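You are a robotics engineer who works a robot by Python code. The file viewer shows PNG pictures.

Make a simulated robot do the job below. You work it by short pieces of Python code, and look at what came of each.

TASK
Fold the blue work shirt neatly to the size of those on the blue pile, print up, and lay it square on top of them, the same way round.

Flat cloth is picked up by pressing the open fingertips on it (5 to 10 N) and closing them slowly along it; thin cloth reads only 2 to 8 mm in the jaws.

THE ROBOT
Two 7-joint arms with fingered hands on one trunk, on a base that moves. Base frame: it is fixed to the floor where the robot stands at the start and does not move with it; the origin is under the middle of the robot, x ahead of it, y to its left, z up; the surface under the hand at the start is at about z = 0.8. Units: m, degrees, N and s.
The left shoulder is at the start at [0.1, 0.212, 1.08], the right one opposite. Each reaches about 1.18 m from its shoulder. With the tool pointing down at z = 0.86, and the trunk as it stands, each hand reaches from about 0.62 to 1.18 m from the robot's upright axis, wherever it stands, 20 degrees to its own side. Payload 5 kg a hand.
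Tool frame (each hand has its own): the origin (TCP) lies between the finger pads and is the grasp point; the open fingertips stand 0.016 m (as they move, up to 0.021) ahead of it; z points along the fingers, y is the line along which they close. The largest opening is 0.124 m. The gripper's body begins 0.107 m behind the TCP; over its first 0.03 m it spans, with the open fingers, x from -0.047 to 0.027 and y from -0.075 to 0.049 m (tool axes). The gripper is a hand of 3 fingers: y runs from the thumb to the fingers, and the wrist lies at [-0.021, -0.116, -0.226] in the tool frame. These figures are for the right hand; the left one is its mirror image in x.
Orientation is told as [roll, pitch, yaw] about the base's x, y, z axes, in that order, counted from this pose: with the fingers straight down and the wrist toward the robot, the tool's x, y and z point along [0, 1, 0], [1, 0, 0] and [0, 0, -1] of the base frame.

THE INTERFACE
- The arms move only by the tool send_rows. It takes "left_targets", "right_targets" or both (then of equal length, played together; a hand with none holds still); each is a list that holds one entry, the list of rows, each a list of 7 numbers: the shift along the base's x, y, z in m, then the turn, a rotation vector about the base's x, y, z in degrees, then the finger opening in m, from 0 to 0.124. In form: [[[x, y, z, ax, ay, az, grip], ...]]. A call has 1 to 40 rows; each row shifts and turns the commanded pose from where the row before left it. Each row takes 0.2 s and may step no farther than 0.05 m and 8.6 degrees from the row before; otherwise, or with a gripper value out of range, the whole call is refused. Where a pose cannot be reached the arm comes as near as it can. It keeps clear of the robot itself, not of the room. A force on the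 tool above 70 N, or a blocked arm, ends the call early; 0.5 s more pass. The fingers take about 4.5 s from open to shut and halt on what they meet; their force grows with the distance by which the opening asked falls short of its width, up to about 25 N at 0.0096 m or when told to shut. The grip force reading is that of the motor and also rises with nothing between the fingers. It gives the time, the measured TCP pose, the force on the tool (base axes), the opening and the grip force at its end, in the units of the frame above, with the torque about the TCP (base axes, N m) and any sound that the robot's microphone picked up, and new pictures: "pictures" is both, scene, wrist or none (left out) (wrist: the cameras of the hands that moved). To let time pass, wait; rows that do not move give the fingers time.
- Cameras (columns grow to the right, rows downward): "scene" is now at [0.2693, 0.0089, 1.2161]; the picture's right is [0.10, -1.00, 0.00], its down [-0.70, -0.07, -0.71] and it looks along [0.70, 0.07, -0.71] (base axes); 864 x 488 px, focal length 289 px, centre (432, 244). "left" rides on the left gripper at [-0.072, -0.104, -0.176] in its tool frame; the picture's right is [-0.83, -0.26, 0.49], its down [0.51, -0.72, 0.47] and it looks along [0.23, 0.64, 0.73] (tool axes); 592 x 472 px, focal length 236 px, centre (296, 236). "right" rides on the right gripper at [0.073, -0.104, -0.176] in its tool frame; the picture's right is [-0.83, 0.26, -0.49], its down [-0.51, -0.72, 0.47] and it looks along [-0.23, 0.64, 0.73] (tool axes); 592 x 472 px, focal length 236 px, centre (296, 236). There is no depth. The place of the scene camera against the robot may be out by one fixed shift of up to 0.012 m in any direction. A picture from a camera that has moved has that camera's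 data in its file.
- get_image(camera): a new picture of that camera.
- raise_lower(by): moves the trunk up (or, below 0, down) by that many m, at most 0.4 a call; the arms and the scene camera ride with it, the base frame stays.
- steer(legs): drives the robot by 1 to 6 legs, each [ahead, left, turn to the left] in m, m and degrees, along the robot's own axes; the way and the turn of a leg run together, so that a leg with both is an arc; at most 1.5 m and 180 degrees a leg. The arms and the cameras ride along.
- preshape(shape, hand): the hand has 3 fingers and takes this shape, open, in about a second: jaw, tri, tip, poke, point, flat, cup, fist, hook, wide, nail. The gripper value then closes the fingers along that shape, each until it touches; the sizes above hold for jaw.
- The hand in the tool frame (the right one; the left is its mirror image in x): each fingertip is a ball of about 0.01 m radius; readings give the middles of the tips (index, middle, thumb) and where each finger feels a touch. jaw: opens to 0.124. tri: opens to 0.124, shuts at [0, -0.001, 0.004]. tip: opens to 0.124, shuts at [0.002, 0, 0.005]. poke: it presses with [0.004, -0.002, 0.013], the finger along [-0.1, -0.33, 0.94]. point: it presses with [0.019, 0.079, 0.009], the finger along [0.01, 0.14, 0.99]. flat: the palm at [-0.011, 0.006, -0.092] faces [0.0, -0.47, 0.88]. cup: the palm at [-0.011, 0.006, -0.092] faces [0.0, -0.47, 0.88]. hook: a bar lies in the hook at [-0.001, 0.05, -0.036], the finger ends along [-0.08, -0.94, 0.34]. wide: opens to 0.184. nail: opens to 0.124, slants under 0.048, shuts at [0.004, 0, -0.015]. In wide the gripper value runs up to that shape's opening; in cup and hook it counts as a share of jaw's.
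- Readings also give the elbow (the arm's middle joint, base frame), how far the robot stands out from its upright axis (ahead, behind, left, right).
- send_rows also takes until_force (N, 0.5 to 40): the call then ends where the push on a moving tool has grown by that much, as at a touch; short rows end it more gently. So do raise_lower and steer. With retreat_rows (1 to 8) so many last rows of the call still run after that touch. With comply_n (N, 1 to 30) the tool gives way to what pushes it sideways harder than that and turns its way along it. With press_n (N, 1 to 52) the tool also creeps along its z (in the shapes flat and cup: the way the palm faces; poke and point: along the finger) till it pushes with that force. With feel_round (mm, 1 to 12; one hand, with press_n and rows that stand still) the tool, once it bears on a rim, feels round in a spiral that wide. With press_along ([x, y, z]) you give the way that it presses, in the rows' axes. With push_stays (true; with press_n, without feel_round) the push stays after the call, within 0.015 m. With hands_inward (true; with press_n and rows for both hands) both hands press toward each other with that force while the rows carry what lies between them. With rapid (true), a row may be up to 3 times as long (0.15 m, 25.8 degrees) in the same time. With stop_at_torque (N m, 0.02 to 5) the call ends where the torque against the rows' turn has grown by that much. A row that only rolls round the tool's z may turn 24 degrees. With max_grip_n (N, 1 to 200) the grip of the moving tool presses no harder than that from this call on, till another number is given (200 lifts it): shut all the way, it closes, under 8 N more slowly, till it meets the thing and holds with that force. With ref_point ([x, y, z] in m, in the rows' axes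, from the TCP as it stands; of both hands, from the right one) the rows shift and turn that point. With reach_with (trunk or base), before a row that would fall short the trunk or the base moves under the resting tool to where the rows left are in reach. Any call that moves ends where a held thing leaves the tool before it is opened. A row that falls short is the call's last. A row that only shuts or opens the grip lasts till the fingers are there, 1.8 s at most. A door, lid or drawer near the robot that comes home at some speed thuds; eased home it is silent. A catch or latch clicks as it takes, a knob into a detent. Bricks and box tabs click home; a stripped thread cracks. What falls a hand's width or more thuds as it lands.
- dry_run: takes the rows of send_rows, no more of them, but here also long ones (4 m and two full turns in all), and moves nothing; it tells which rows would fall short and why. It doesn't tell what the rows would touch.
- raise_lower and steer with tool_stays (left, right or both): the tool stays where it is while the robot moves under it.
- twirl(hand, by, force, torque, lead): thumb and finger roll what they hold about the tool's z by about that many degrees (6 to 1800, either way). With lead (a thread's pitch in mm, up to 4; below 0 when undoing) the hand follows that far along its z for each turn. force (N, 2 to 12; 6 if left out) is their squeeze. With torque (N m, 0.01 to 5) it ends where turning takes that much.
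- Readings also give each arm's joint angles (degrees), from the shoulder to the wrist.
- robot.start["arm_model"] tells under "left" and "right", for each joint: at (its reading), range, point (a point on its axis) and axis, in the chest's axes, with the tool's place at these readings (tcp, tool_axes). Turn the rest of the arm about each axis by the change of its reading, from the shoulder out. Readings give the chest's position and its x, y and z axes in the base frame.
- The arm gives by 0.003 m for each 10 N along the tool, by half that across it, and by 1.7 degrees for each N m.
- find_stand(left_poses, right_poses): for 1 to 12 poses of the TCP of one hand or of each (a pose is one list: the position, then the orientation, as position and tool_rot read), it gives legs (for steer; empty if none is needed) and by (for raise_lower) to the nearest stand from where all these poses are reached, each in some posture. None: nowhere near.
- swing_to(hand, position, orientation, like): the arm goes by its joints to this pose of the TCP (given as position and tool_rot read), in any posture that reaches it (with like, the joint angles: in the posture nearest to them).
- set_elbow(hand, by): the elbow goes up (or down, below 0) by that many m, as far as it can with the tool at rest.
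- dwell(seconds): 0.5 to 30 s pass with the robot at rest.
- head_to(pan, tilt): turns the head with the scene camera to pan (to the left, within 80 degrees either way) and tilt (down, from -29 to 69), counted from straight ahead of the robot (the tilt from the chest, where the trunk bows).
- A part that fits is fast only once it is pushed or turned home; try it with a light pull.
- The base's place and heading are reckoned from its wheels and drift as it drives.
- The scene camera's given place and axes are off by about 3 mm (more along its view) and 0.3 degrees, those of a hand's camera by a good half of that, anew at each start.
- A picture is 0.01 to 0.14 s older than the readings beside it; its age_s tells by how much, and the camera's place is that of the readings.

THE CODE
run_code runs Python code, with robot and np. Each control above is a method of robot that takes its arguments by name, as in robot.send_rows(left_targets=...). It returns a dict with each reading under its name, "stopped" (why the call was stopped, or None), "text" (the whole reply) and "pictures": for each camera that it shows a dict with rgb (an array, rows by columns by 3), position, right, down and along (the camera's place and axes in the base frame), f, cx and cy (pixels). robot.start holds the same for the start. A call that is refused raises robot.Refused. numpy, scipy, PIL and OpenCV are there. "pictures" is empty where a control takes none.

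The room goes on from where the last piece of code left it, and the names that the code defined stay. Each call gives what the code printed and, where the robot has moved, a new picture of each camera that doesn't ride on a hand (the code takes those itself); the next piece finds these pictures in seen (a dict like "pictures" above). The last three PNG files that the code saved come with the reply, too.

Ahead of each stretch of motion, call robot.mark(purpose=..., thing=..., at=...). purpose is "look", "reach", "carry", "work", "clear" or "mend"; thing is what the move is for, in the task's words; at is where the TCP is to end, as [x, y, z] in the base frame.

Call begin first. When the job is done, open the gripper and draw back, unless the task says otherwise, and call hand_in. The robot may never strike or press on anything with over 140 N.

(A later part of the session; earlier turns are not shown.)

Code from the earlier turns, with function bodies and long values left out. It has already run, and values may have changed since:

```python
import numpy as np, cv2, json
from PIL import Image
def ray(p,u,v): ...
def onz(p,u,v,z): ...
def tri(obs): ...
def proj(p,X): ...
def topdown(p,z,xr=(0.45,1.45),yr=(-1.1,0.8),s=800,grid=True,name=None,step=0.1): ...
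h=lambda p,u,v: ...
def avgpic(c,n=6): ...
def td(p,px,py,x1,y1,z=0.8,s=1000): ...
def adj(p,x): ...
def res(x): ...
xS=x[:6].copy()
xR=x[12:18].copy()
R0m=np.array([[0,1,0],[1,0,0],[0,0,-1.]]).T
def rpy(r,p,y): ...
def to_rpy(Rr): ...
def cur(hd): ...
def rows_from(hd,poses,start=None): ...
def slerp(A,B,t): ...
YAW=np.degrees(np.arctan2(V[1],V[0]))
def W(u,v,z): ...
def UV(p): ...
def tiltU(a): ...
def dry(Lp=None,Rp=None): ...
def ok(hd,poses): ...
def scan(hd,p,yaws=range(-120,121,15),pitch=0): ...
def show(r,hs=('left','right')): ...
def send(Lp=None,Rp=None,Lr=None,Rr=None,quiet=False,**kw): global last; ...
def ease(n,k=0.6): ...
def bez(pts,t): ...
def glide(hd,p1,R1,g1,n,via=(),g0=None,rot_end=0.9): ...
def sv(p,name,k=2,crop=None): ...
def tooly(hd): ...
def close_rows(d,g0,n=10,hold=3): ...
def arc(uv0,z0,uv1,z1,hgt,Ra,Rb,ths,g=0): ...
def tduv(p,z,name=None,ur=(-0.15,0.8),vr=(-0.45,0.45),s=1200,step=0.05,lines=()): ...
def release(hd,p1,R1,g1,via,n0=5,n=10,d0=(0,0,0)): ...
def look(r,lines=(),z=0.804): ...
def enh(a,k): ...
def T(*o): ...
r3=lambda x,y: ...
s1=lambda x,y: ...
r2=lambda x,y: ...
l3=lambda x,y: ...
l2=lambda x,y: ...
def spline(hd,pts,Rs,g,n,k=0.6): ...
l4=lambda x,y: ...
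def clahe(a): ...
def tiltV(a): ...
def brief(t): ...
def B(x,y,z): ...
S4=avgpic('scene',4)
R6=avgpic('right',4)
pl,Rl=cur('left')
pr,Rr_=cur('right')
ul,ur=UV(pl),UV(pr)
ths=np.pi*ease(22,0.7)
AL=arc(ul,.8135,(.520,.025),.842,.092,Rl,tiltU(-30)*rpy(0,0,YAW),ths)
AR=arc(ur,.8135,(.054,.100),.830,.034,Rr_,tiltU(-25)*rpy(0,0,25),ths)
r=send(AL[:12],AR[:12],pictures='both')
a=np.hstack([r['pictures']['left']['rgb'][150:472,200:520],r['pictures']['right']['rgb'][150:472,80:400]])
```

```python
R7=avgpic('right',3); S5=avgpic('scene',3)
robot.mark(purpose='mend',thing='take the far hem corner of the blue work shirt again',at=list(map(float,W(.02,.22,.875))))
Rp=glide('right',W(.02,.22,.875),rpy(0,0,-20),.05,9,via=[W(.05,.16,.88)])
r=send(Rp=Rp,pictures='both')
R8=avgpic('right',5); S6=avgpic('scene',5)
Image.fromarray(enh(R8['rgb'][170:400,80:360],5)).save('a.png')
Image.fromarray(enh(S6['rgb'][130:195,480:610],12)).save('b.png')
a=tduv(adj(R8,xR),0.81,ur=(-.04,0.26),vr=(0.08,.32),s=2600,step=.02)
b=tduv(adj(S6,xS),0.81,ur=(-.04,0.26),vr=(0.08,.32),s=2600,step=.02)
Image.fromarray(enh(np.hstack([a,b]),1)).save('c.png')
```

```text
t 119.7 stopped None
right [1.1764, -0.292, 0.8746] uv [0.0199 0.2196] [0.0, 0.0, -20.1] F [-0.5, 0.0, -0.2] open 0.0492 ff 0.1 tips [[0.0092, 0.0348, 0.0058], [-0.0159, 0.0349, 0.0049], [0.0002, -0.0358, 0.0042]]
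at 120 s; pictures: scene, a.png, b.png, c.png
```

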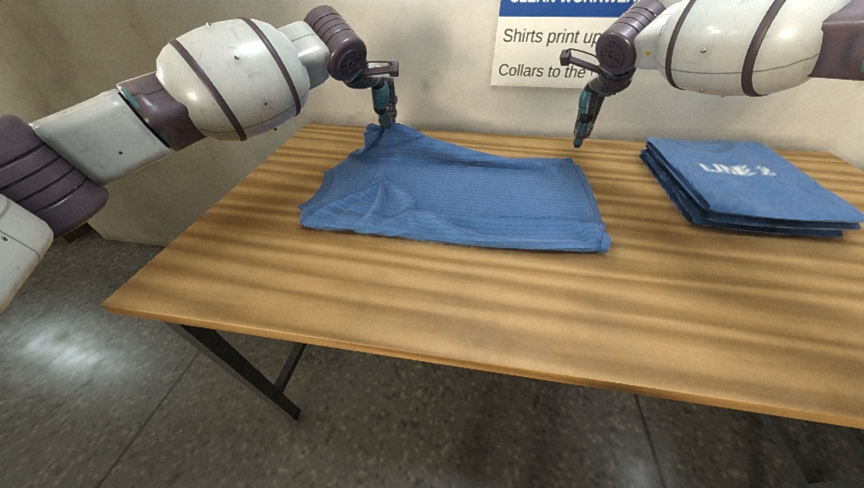

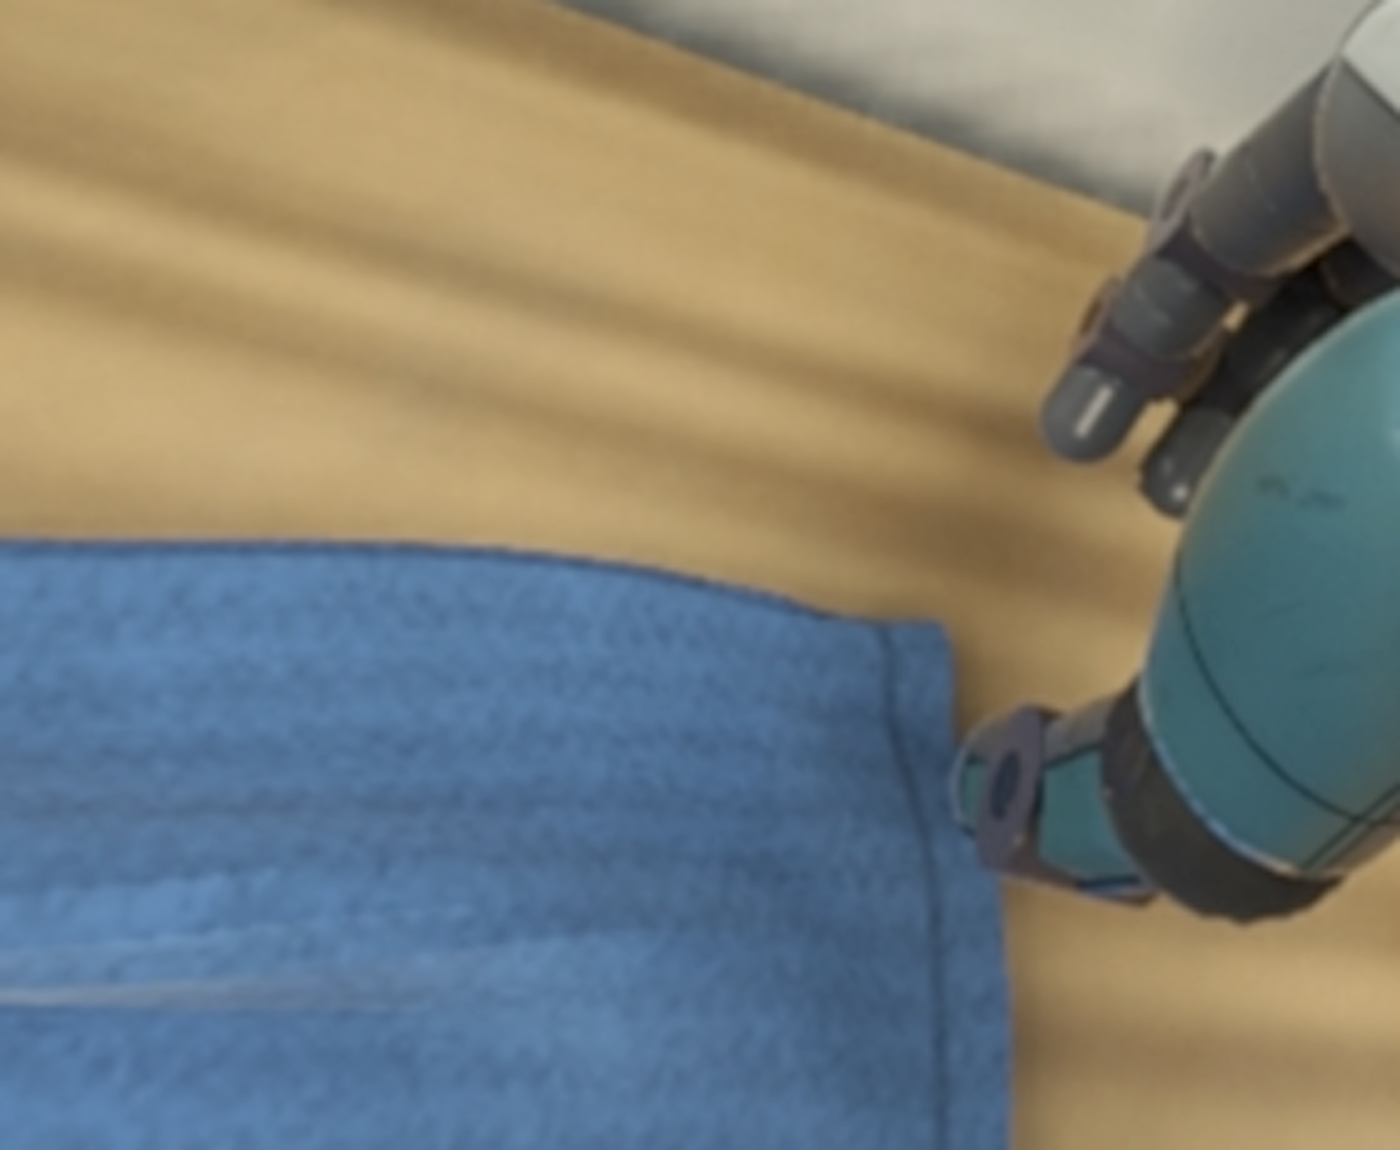

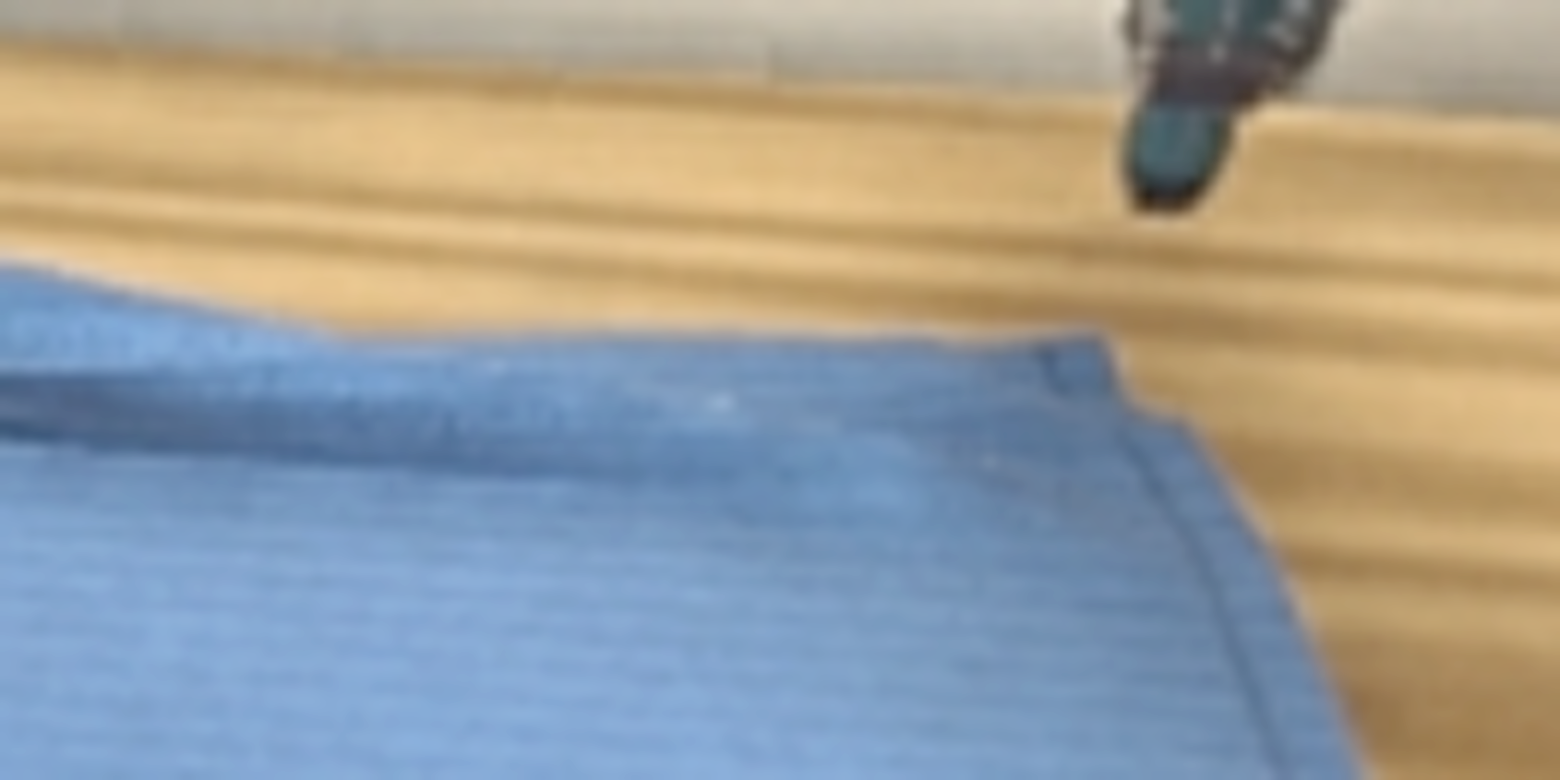

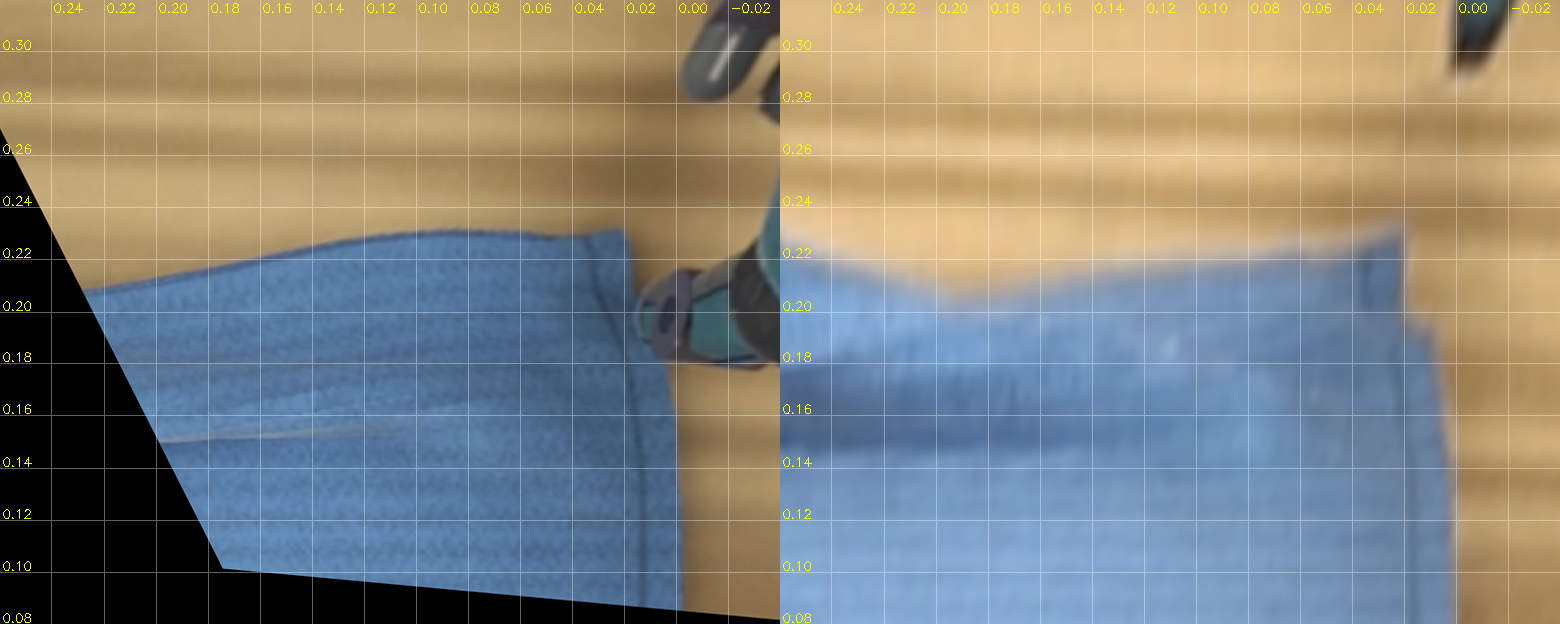

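```python
d2=np.array([-.707,.707]); tip=np.array([.020,.231])
th=tip-d2*.038
yawc=YAW-45
def pose_from_thumb(P3,Rq,g,dx=0.0):
    loc=np.array([dx,-(.0105+g/2),.004])
    return np.array(P3)-Rq.apply(R0m@loc)
g=.036
thP=W(*(th+np.array([.707,.707])*.003),.8100)
RR=rpy(0,-1.5,yawc); tR=pose_from_thumb(thP,RR,g); print(tR,UV(tR))
Rp=glide('right',tR,RR,g,10,via=[tR+[0,0,.045]],rot_end=.7)
r=send(Rp=Rp,pictures='both')
R8=avgpic('right',3); S6=avgpic('scene',3)
Image.fromarray(enh(R8['rgb'][200:360,190:370],7)).save('a.png')
Image.fromarray(enh(S6['rgb'][130:195,520:610],14)).save('b.png')
```

```text
[ 1.1837 -0.2834  0.8147] [0.0289 0.2263]
t 122.1 stopped None
right [1.1838, -0.2833, 0.8154] uv [0.0291 0.2265] [0.0, -1.7, -48.1] F [0.1, 0.1, -0.2] open 0.036 ff 0.1 tips [[0.0085, 0.0272, 0.0045], [-0.0155, 0.027, 0.0047], [-0.0001, -0.0285, 0.003]]
at 122 s; pictures: scene, a.png, b.png
```

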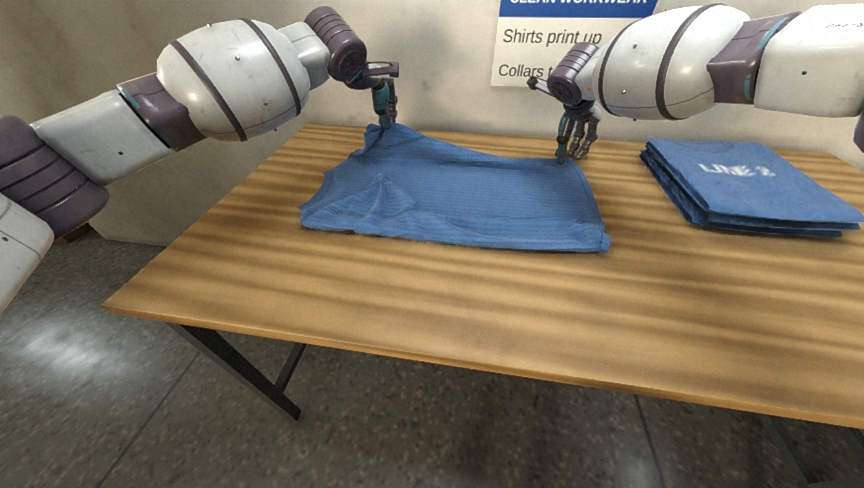

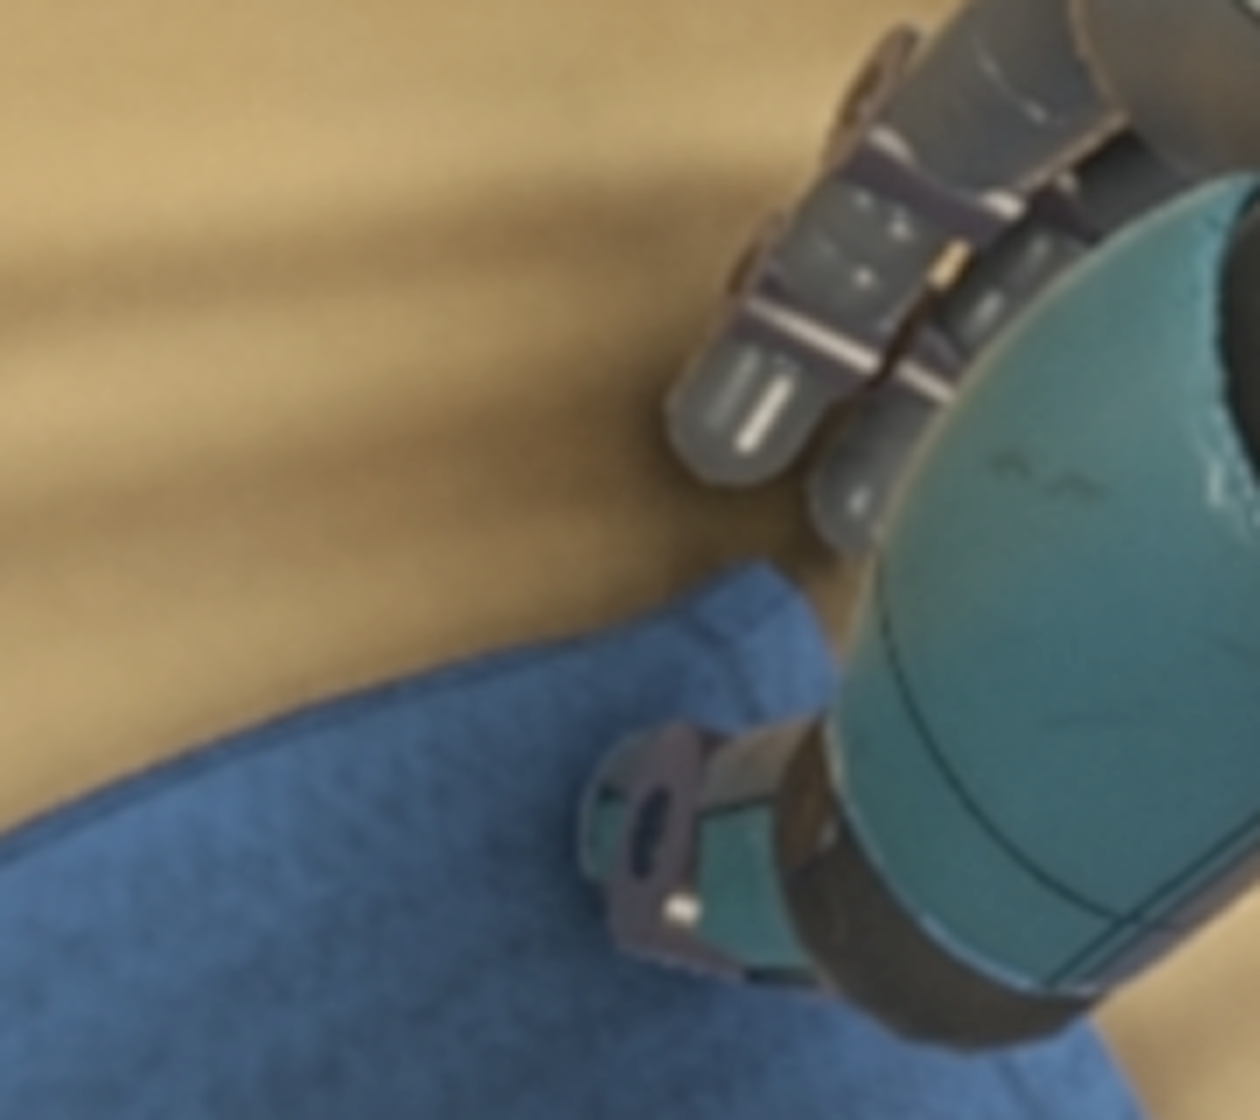

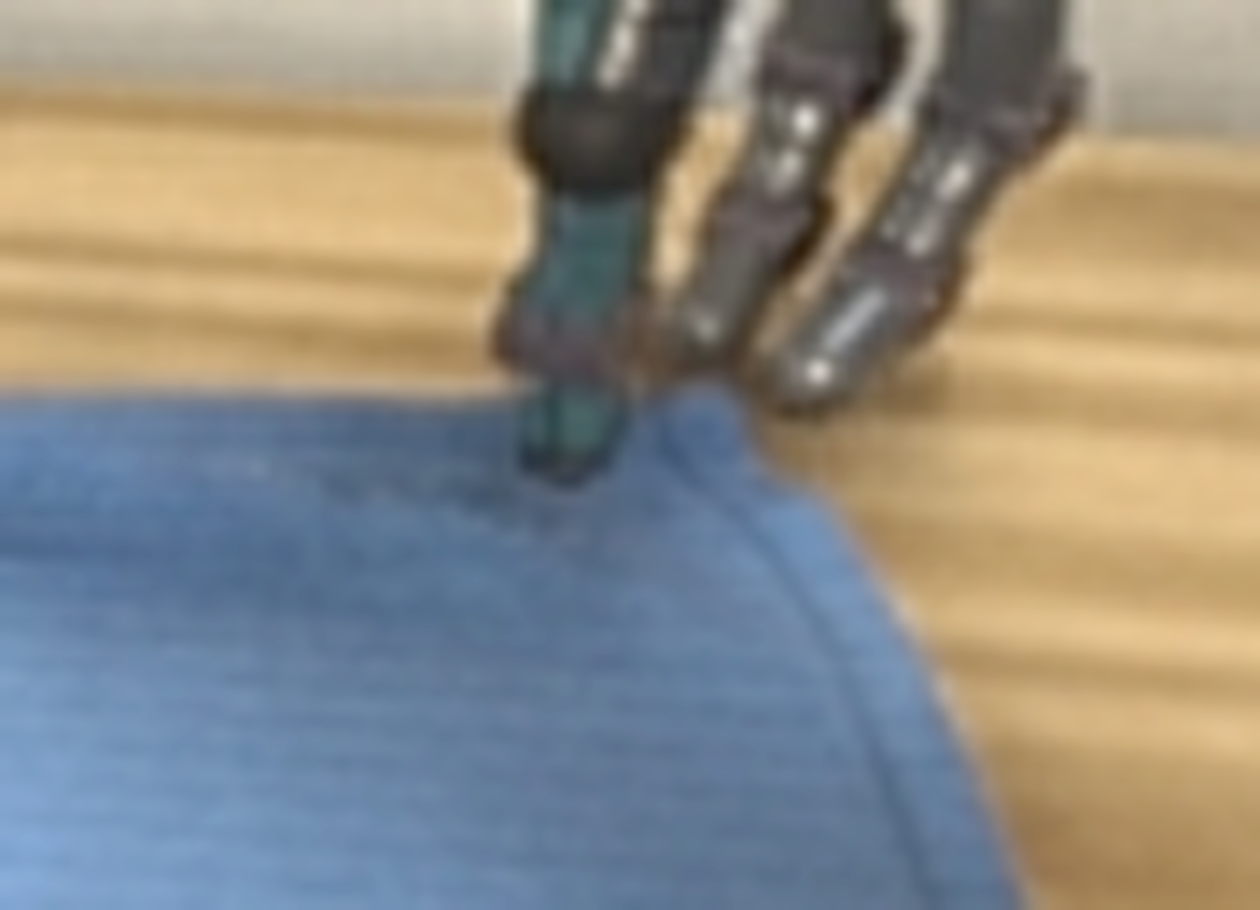

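```python
p0,Rq0=cur('right')
thP=p0+Rq0.apply(R0m@np.array([0,-.0285,.004]))+[0,0,-.002]
seq=[(.036,-1.7),(.031,-1.7),(.026,-1.7),(.021,-2),(.017,-3),(.017,-6),(.013,-9),(.013,-12),(.009,-15),(.009,-18),(.004,-21),(0,-24),(0,-25),(0,-25),(0,-25),(0,-25)]
Rp=[]
for i,(g_,a_) in enumerate(seq):
    Rq=rpy(0,a_,yawc); Rp.append((pose_from_thumb(thP,Rq,g_),Rq,g_))
r=send(Rp=Rp,pictures='both')
R8=avgpic('right',3); S6=avgpic('scene',3)
Image.fromarray(enh(R8['rgb'][200:360,190:370],7)).save('a.png')
Image.fromarray(enh(S6['rgb'][130:195,520:610],14)).save('b.png')
```

```text
t 125.8 stopped None
right [1.1704, -0.2684, 0.8158] uv [0.0431 0.2122] [-0.1, -24.8, -48.3] F [0.1, 0.4, -0.2] open 0.0003 ff 24.8 tips [[0.0105, 0.007, 0.0034], [-0.0169, 0.0041, 0.0018], [0.0004, -0.0029, 0.0007]]
at 126 s; pictures: scene, a.png, b.png
```

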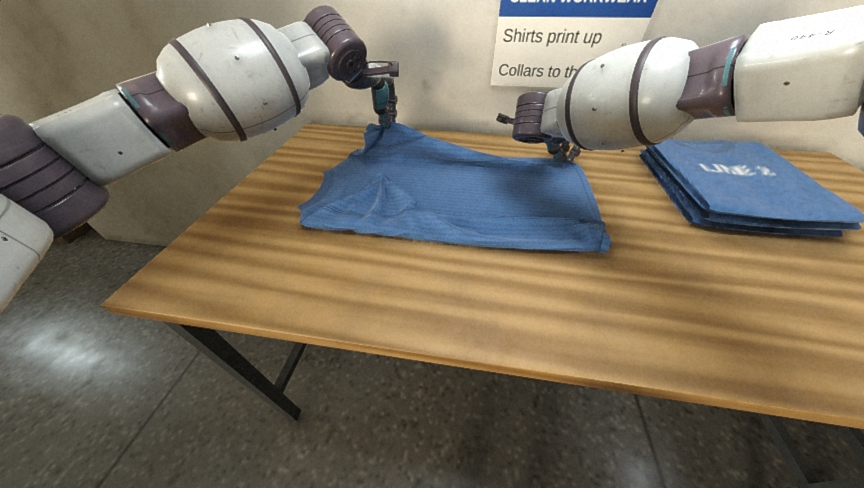

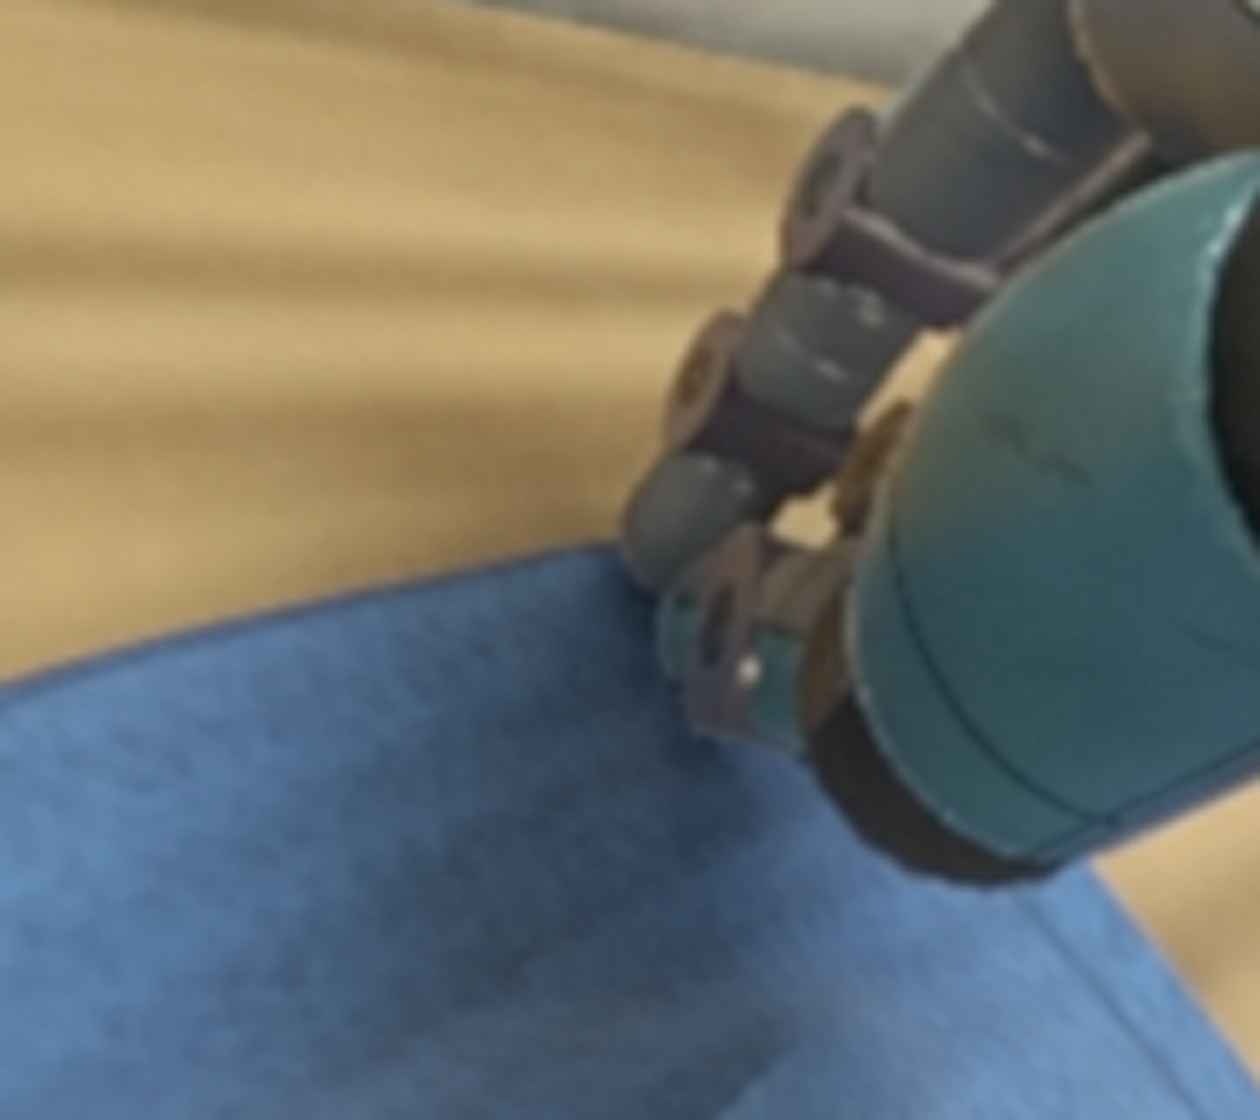

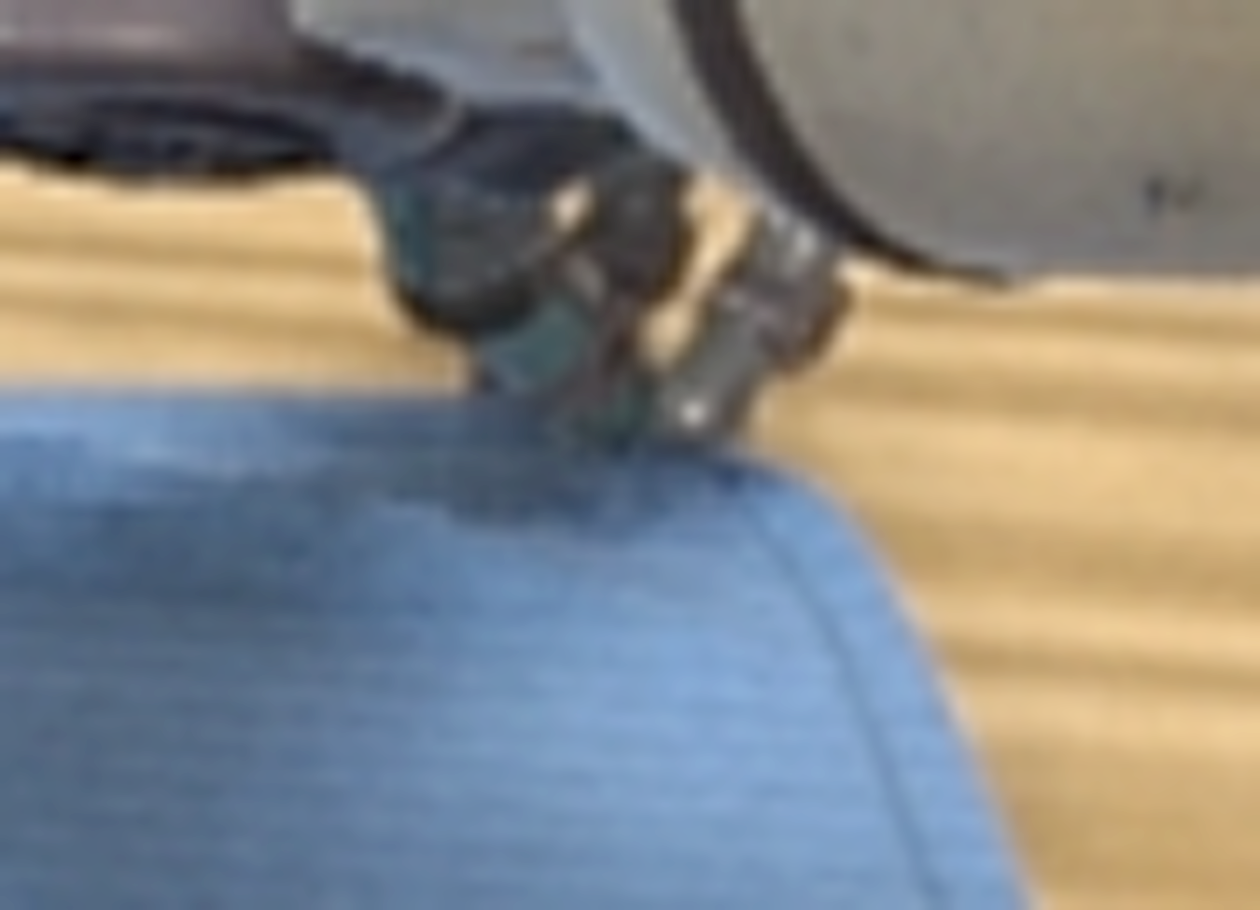

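```python
Rp=glide('right',W(.035,.20,.855),rpy(0,-20,-35),0,6,via=[W(.042,.212,.84)],rot_end=1)
r=send(Rp=Rp,pictures='both')
R8=avgpic('right',3); S6=avgpic('scene',3)
Image.fromarray(enh(R8['rgb'][170:400,120:370],5)).save('a.png')
Image.fromarray(enh(S6['rgb'][120:195,490:610],12)).save('b.png')
```

```text
t 126.7 stopped stopped in row 3 (right hand): the held thing left the tool; the commanded pose is now the measured one
right [1.1678, -0.2696, 0.8315] uv [0.0418 0.2097] [0.0, -23.3, -43.8] F [0.0, 0.1, -0.2] open 0.0 ff 22.6 tips [[0.0111, 0.0057, 0.0042], [-0.0153, 0.0036, 0.0029], [0.0004, -0.0029, 0.0007]]
at 127 s; pictures: scene, a.png, b.png
```

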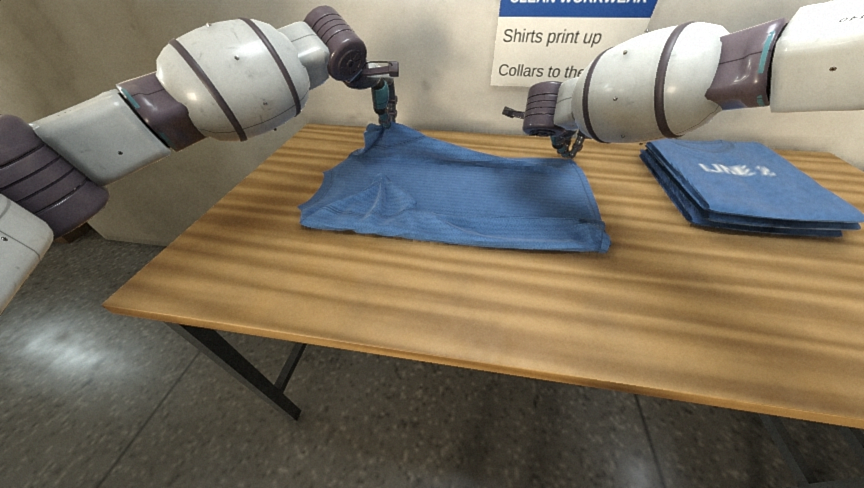

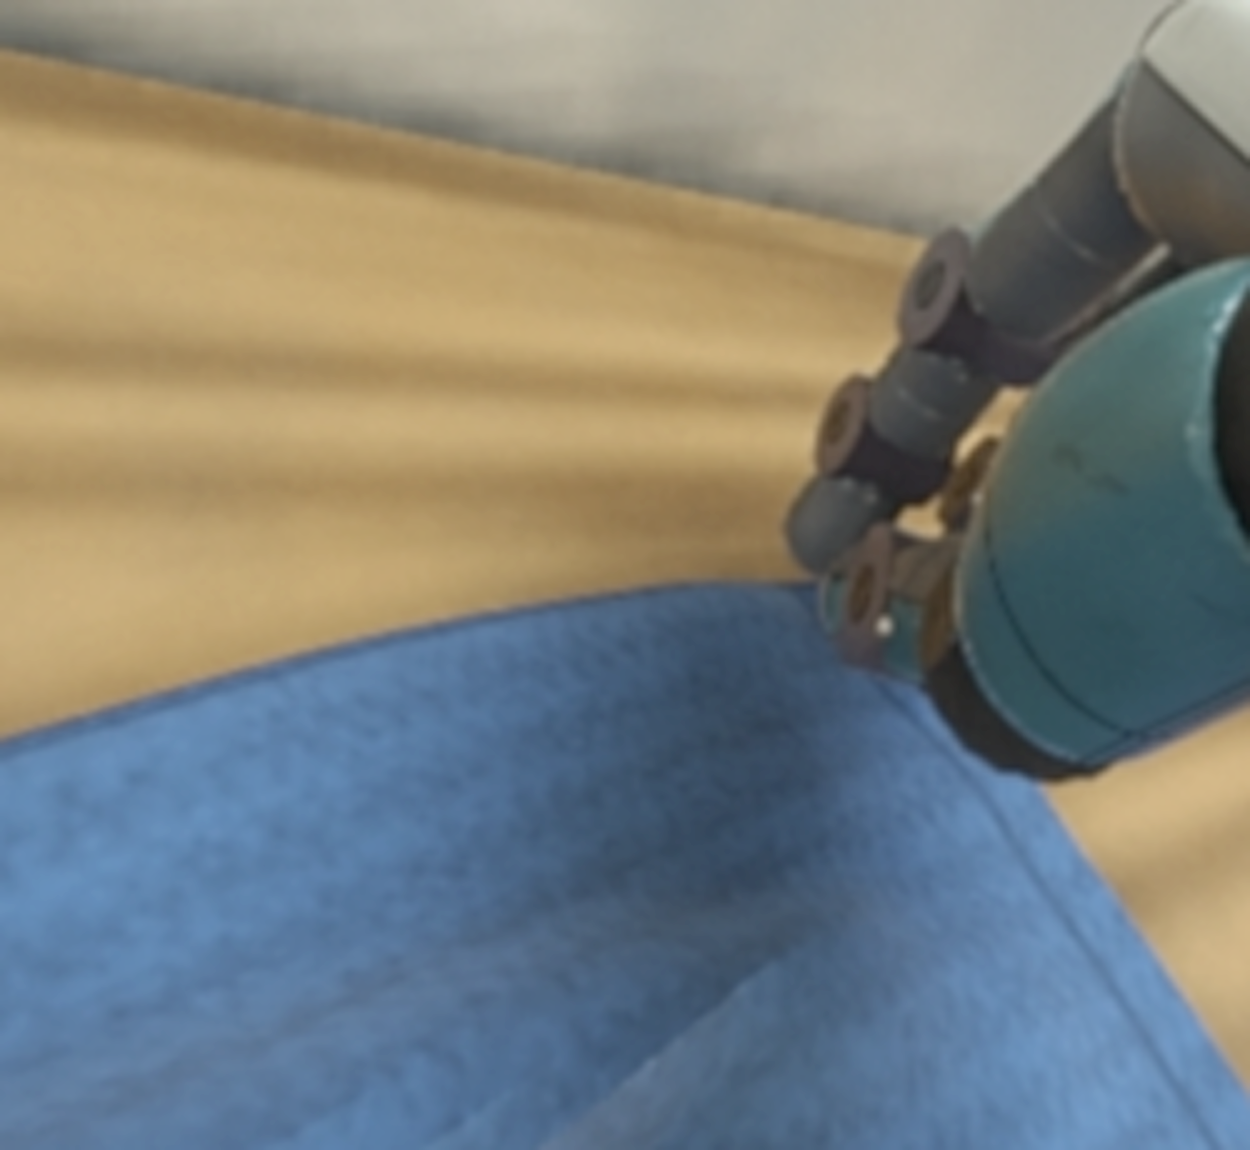

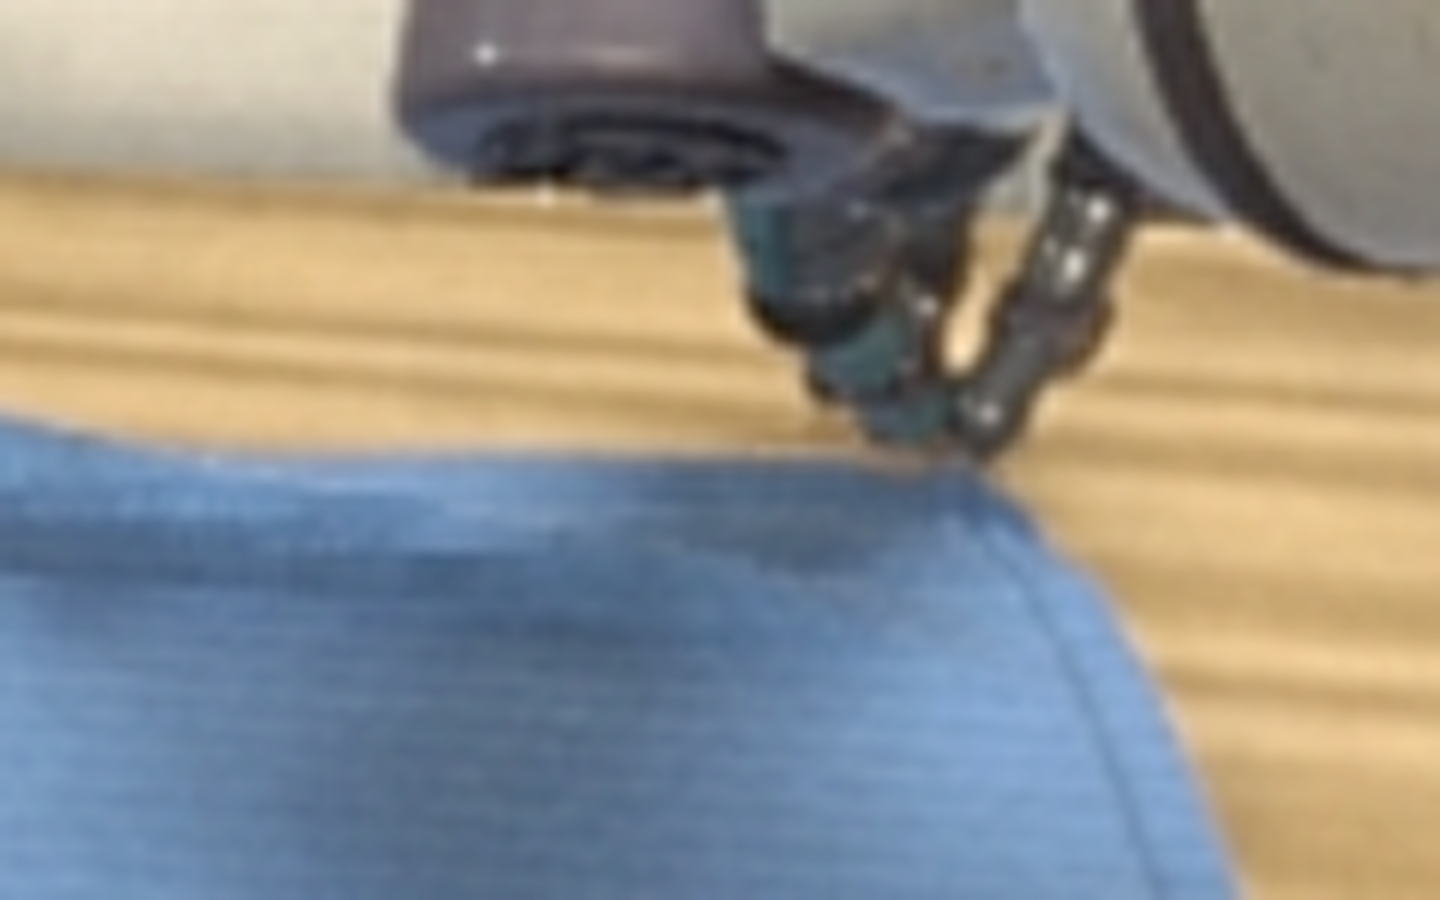

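```python
print([UV(onz(adj(S6,xS),570.4,158.75,z)) for z in(.81,.815,.82)])
g=.058
tR=W(.036,.213,.838)
Rp=glide('right',tR,rpy(0,-2,yawc),g,11,via=[W(.04,.21,.845)])
r=send(Rp=Rp,pictures='both')
R8=avgpic('right',4); S6=avgpic('scene',4)
Image.fromarray(enh(R8['rgb'][190:380,170:370],6)).save('a.png')
a=tduv(adj(R8,xR),0.812,ur=(-.04,0.2),vr=(0.08,.30),s=3200,step=.02)
b=tduv(adj(S6,xS),0.812,ur=(-.04,0.2),vr=(0.08,.30),s=3200,step=.02)
Image.fromarray(enh(np.hstack([a,b]),1)).save('c.png')
```

```text
[array([0.0249, 0.2248]), array([0.028 , 0.2151]), array([0.0312, 0.2054])]
t 129.0 stopped None
right [1.1709, -0.275, 0.8382] uv [0.0366 0.2131] [0.1, -2.0, -48.2] F [-0.1, 0.1, -0.4] open 0.0581 ff 0.1 tips [[0.0092, 0.039, 0.0047], [-0.0162, 0.0381, 0.0051], [0.0009, -0.0402, 0.0027]]
at 129 s; pictures: scene, a.png, c.png
```

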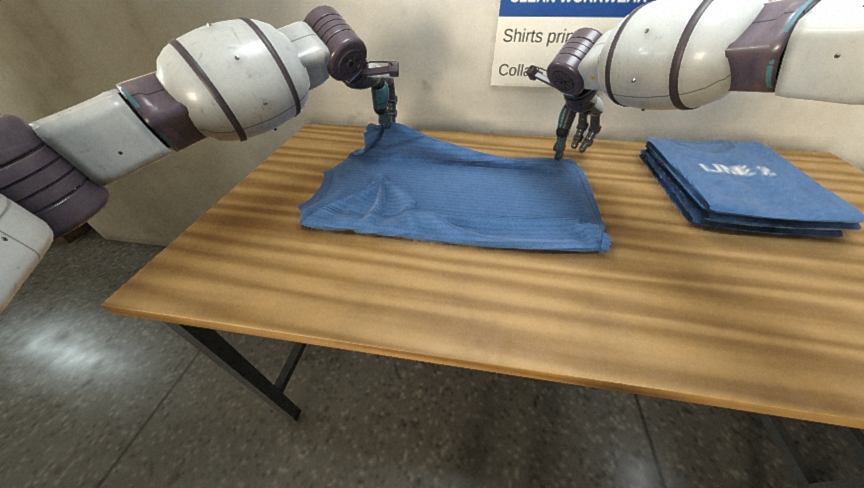

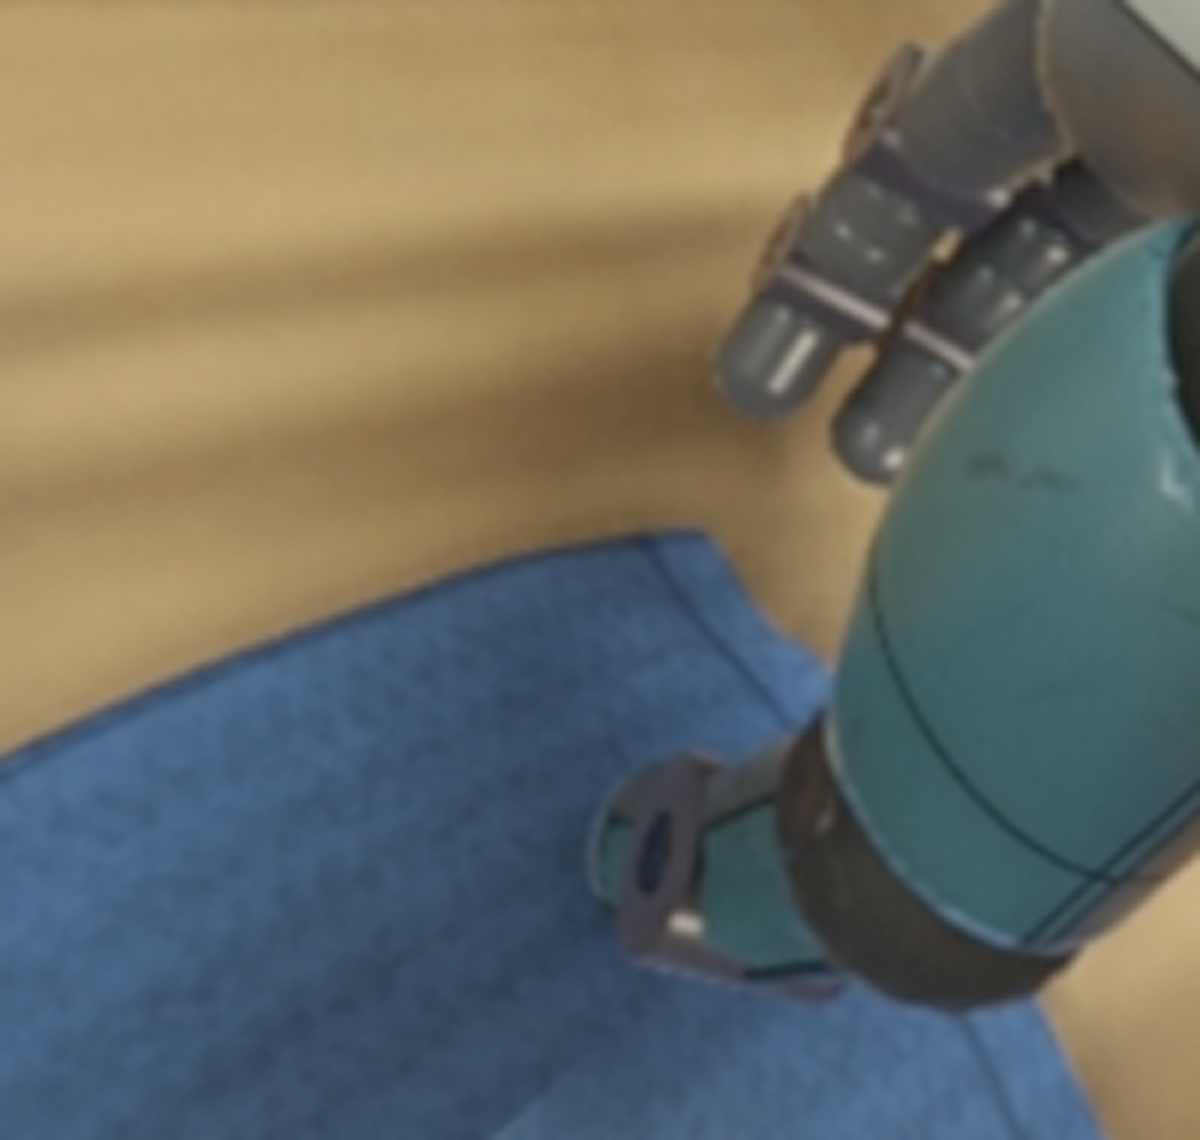

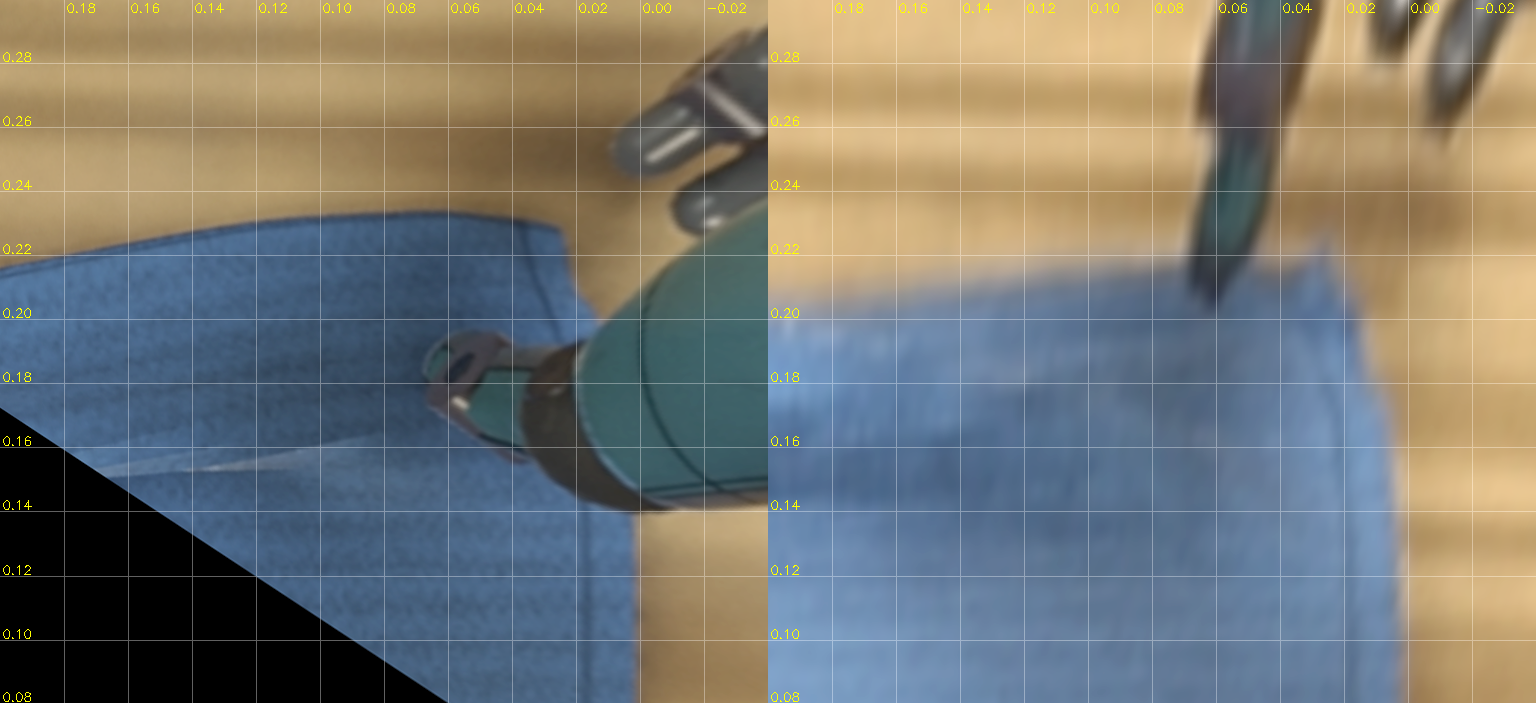

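```python
g=.05
tR=W(.048,.210,.8185)
r=send(Rp=glide('right',tR,rpy(0,-2.5,yawc),g,4))
r=send(Rr=[[0,0,-.0025,0,0,0,g]]*2+[[0,0,0,0,0,0,g]]*3,press_n=9,pictures='both')
a=r['pictures']['right']['rgb'][200:360,190:370]
r=send(Rr=close_rows(tooly('right')*.027,g,n=12),press_n=9,pictures='both')
Image.fromarray(enh(np.hstack([a,r['pictures']['right']['rgb'][200:360,190:370]]),4.8)).save('a.png')
Image.fromarray(enh(r['pictures']['scene']['rgb'][130:195,520:610],14)).save('b.png')
```

```text
t 130.9 stopped None
right [1.168, -0.2634, 0.819] uv [0.048  0.2095] [-0.1, -2.4, -48.7] F [0.2, 0.2, -0.4] open 0.0508 ff 0.1 tips [[0.0088, 0.0339, 0.0044], [-0.0159, 0.0347, 0.0056], [-0.0001, -0.0362, 0.0031]]
t 132.2 stopped None
right [1.1681, -0.2637, 0.8151] uv [0.0477 0.2096] [0.1, -1.9, -48.8] F [0.7, -0.2, 10.4] open 0.0495 ff 0.0 tips [[0.0088, 0.0339, 0.0044], [-0.0159, 0.0347, 0.0056], [-0.0001, -0.0348, 0.0045]]
t 135.7 stopped None
right [1.1854, -0.2818, 0.8122] uv [0.0306 0.228 ] [0.1, -2.3, -48.6] F [-1.8, 3.9, 7.8] open 0.0073 ff 25.1 tips [[0.0098, 0.013, 0.0038], [-0.0147, 0.0087, 0.0021], [0.002, -0.0058, 0.0009]]
at 136 s; pictures: scene, a.png, b.png
```

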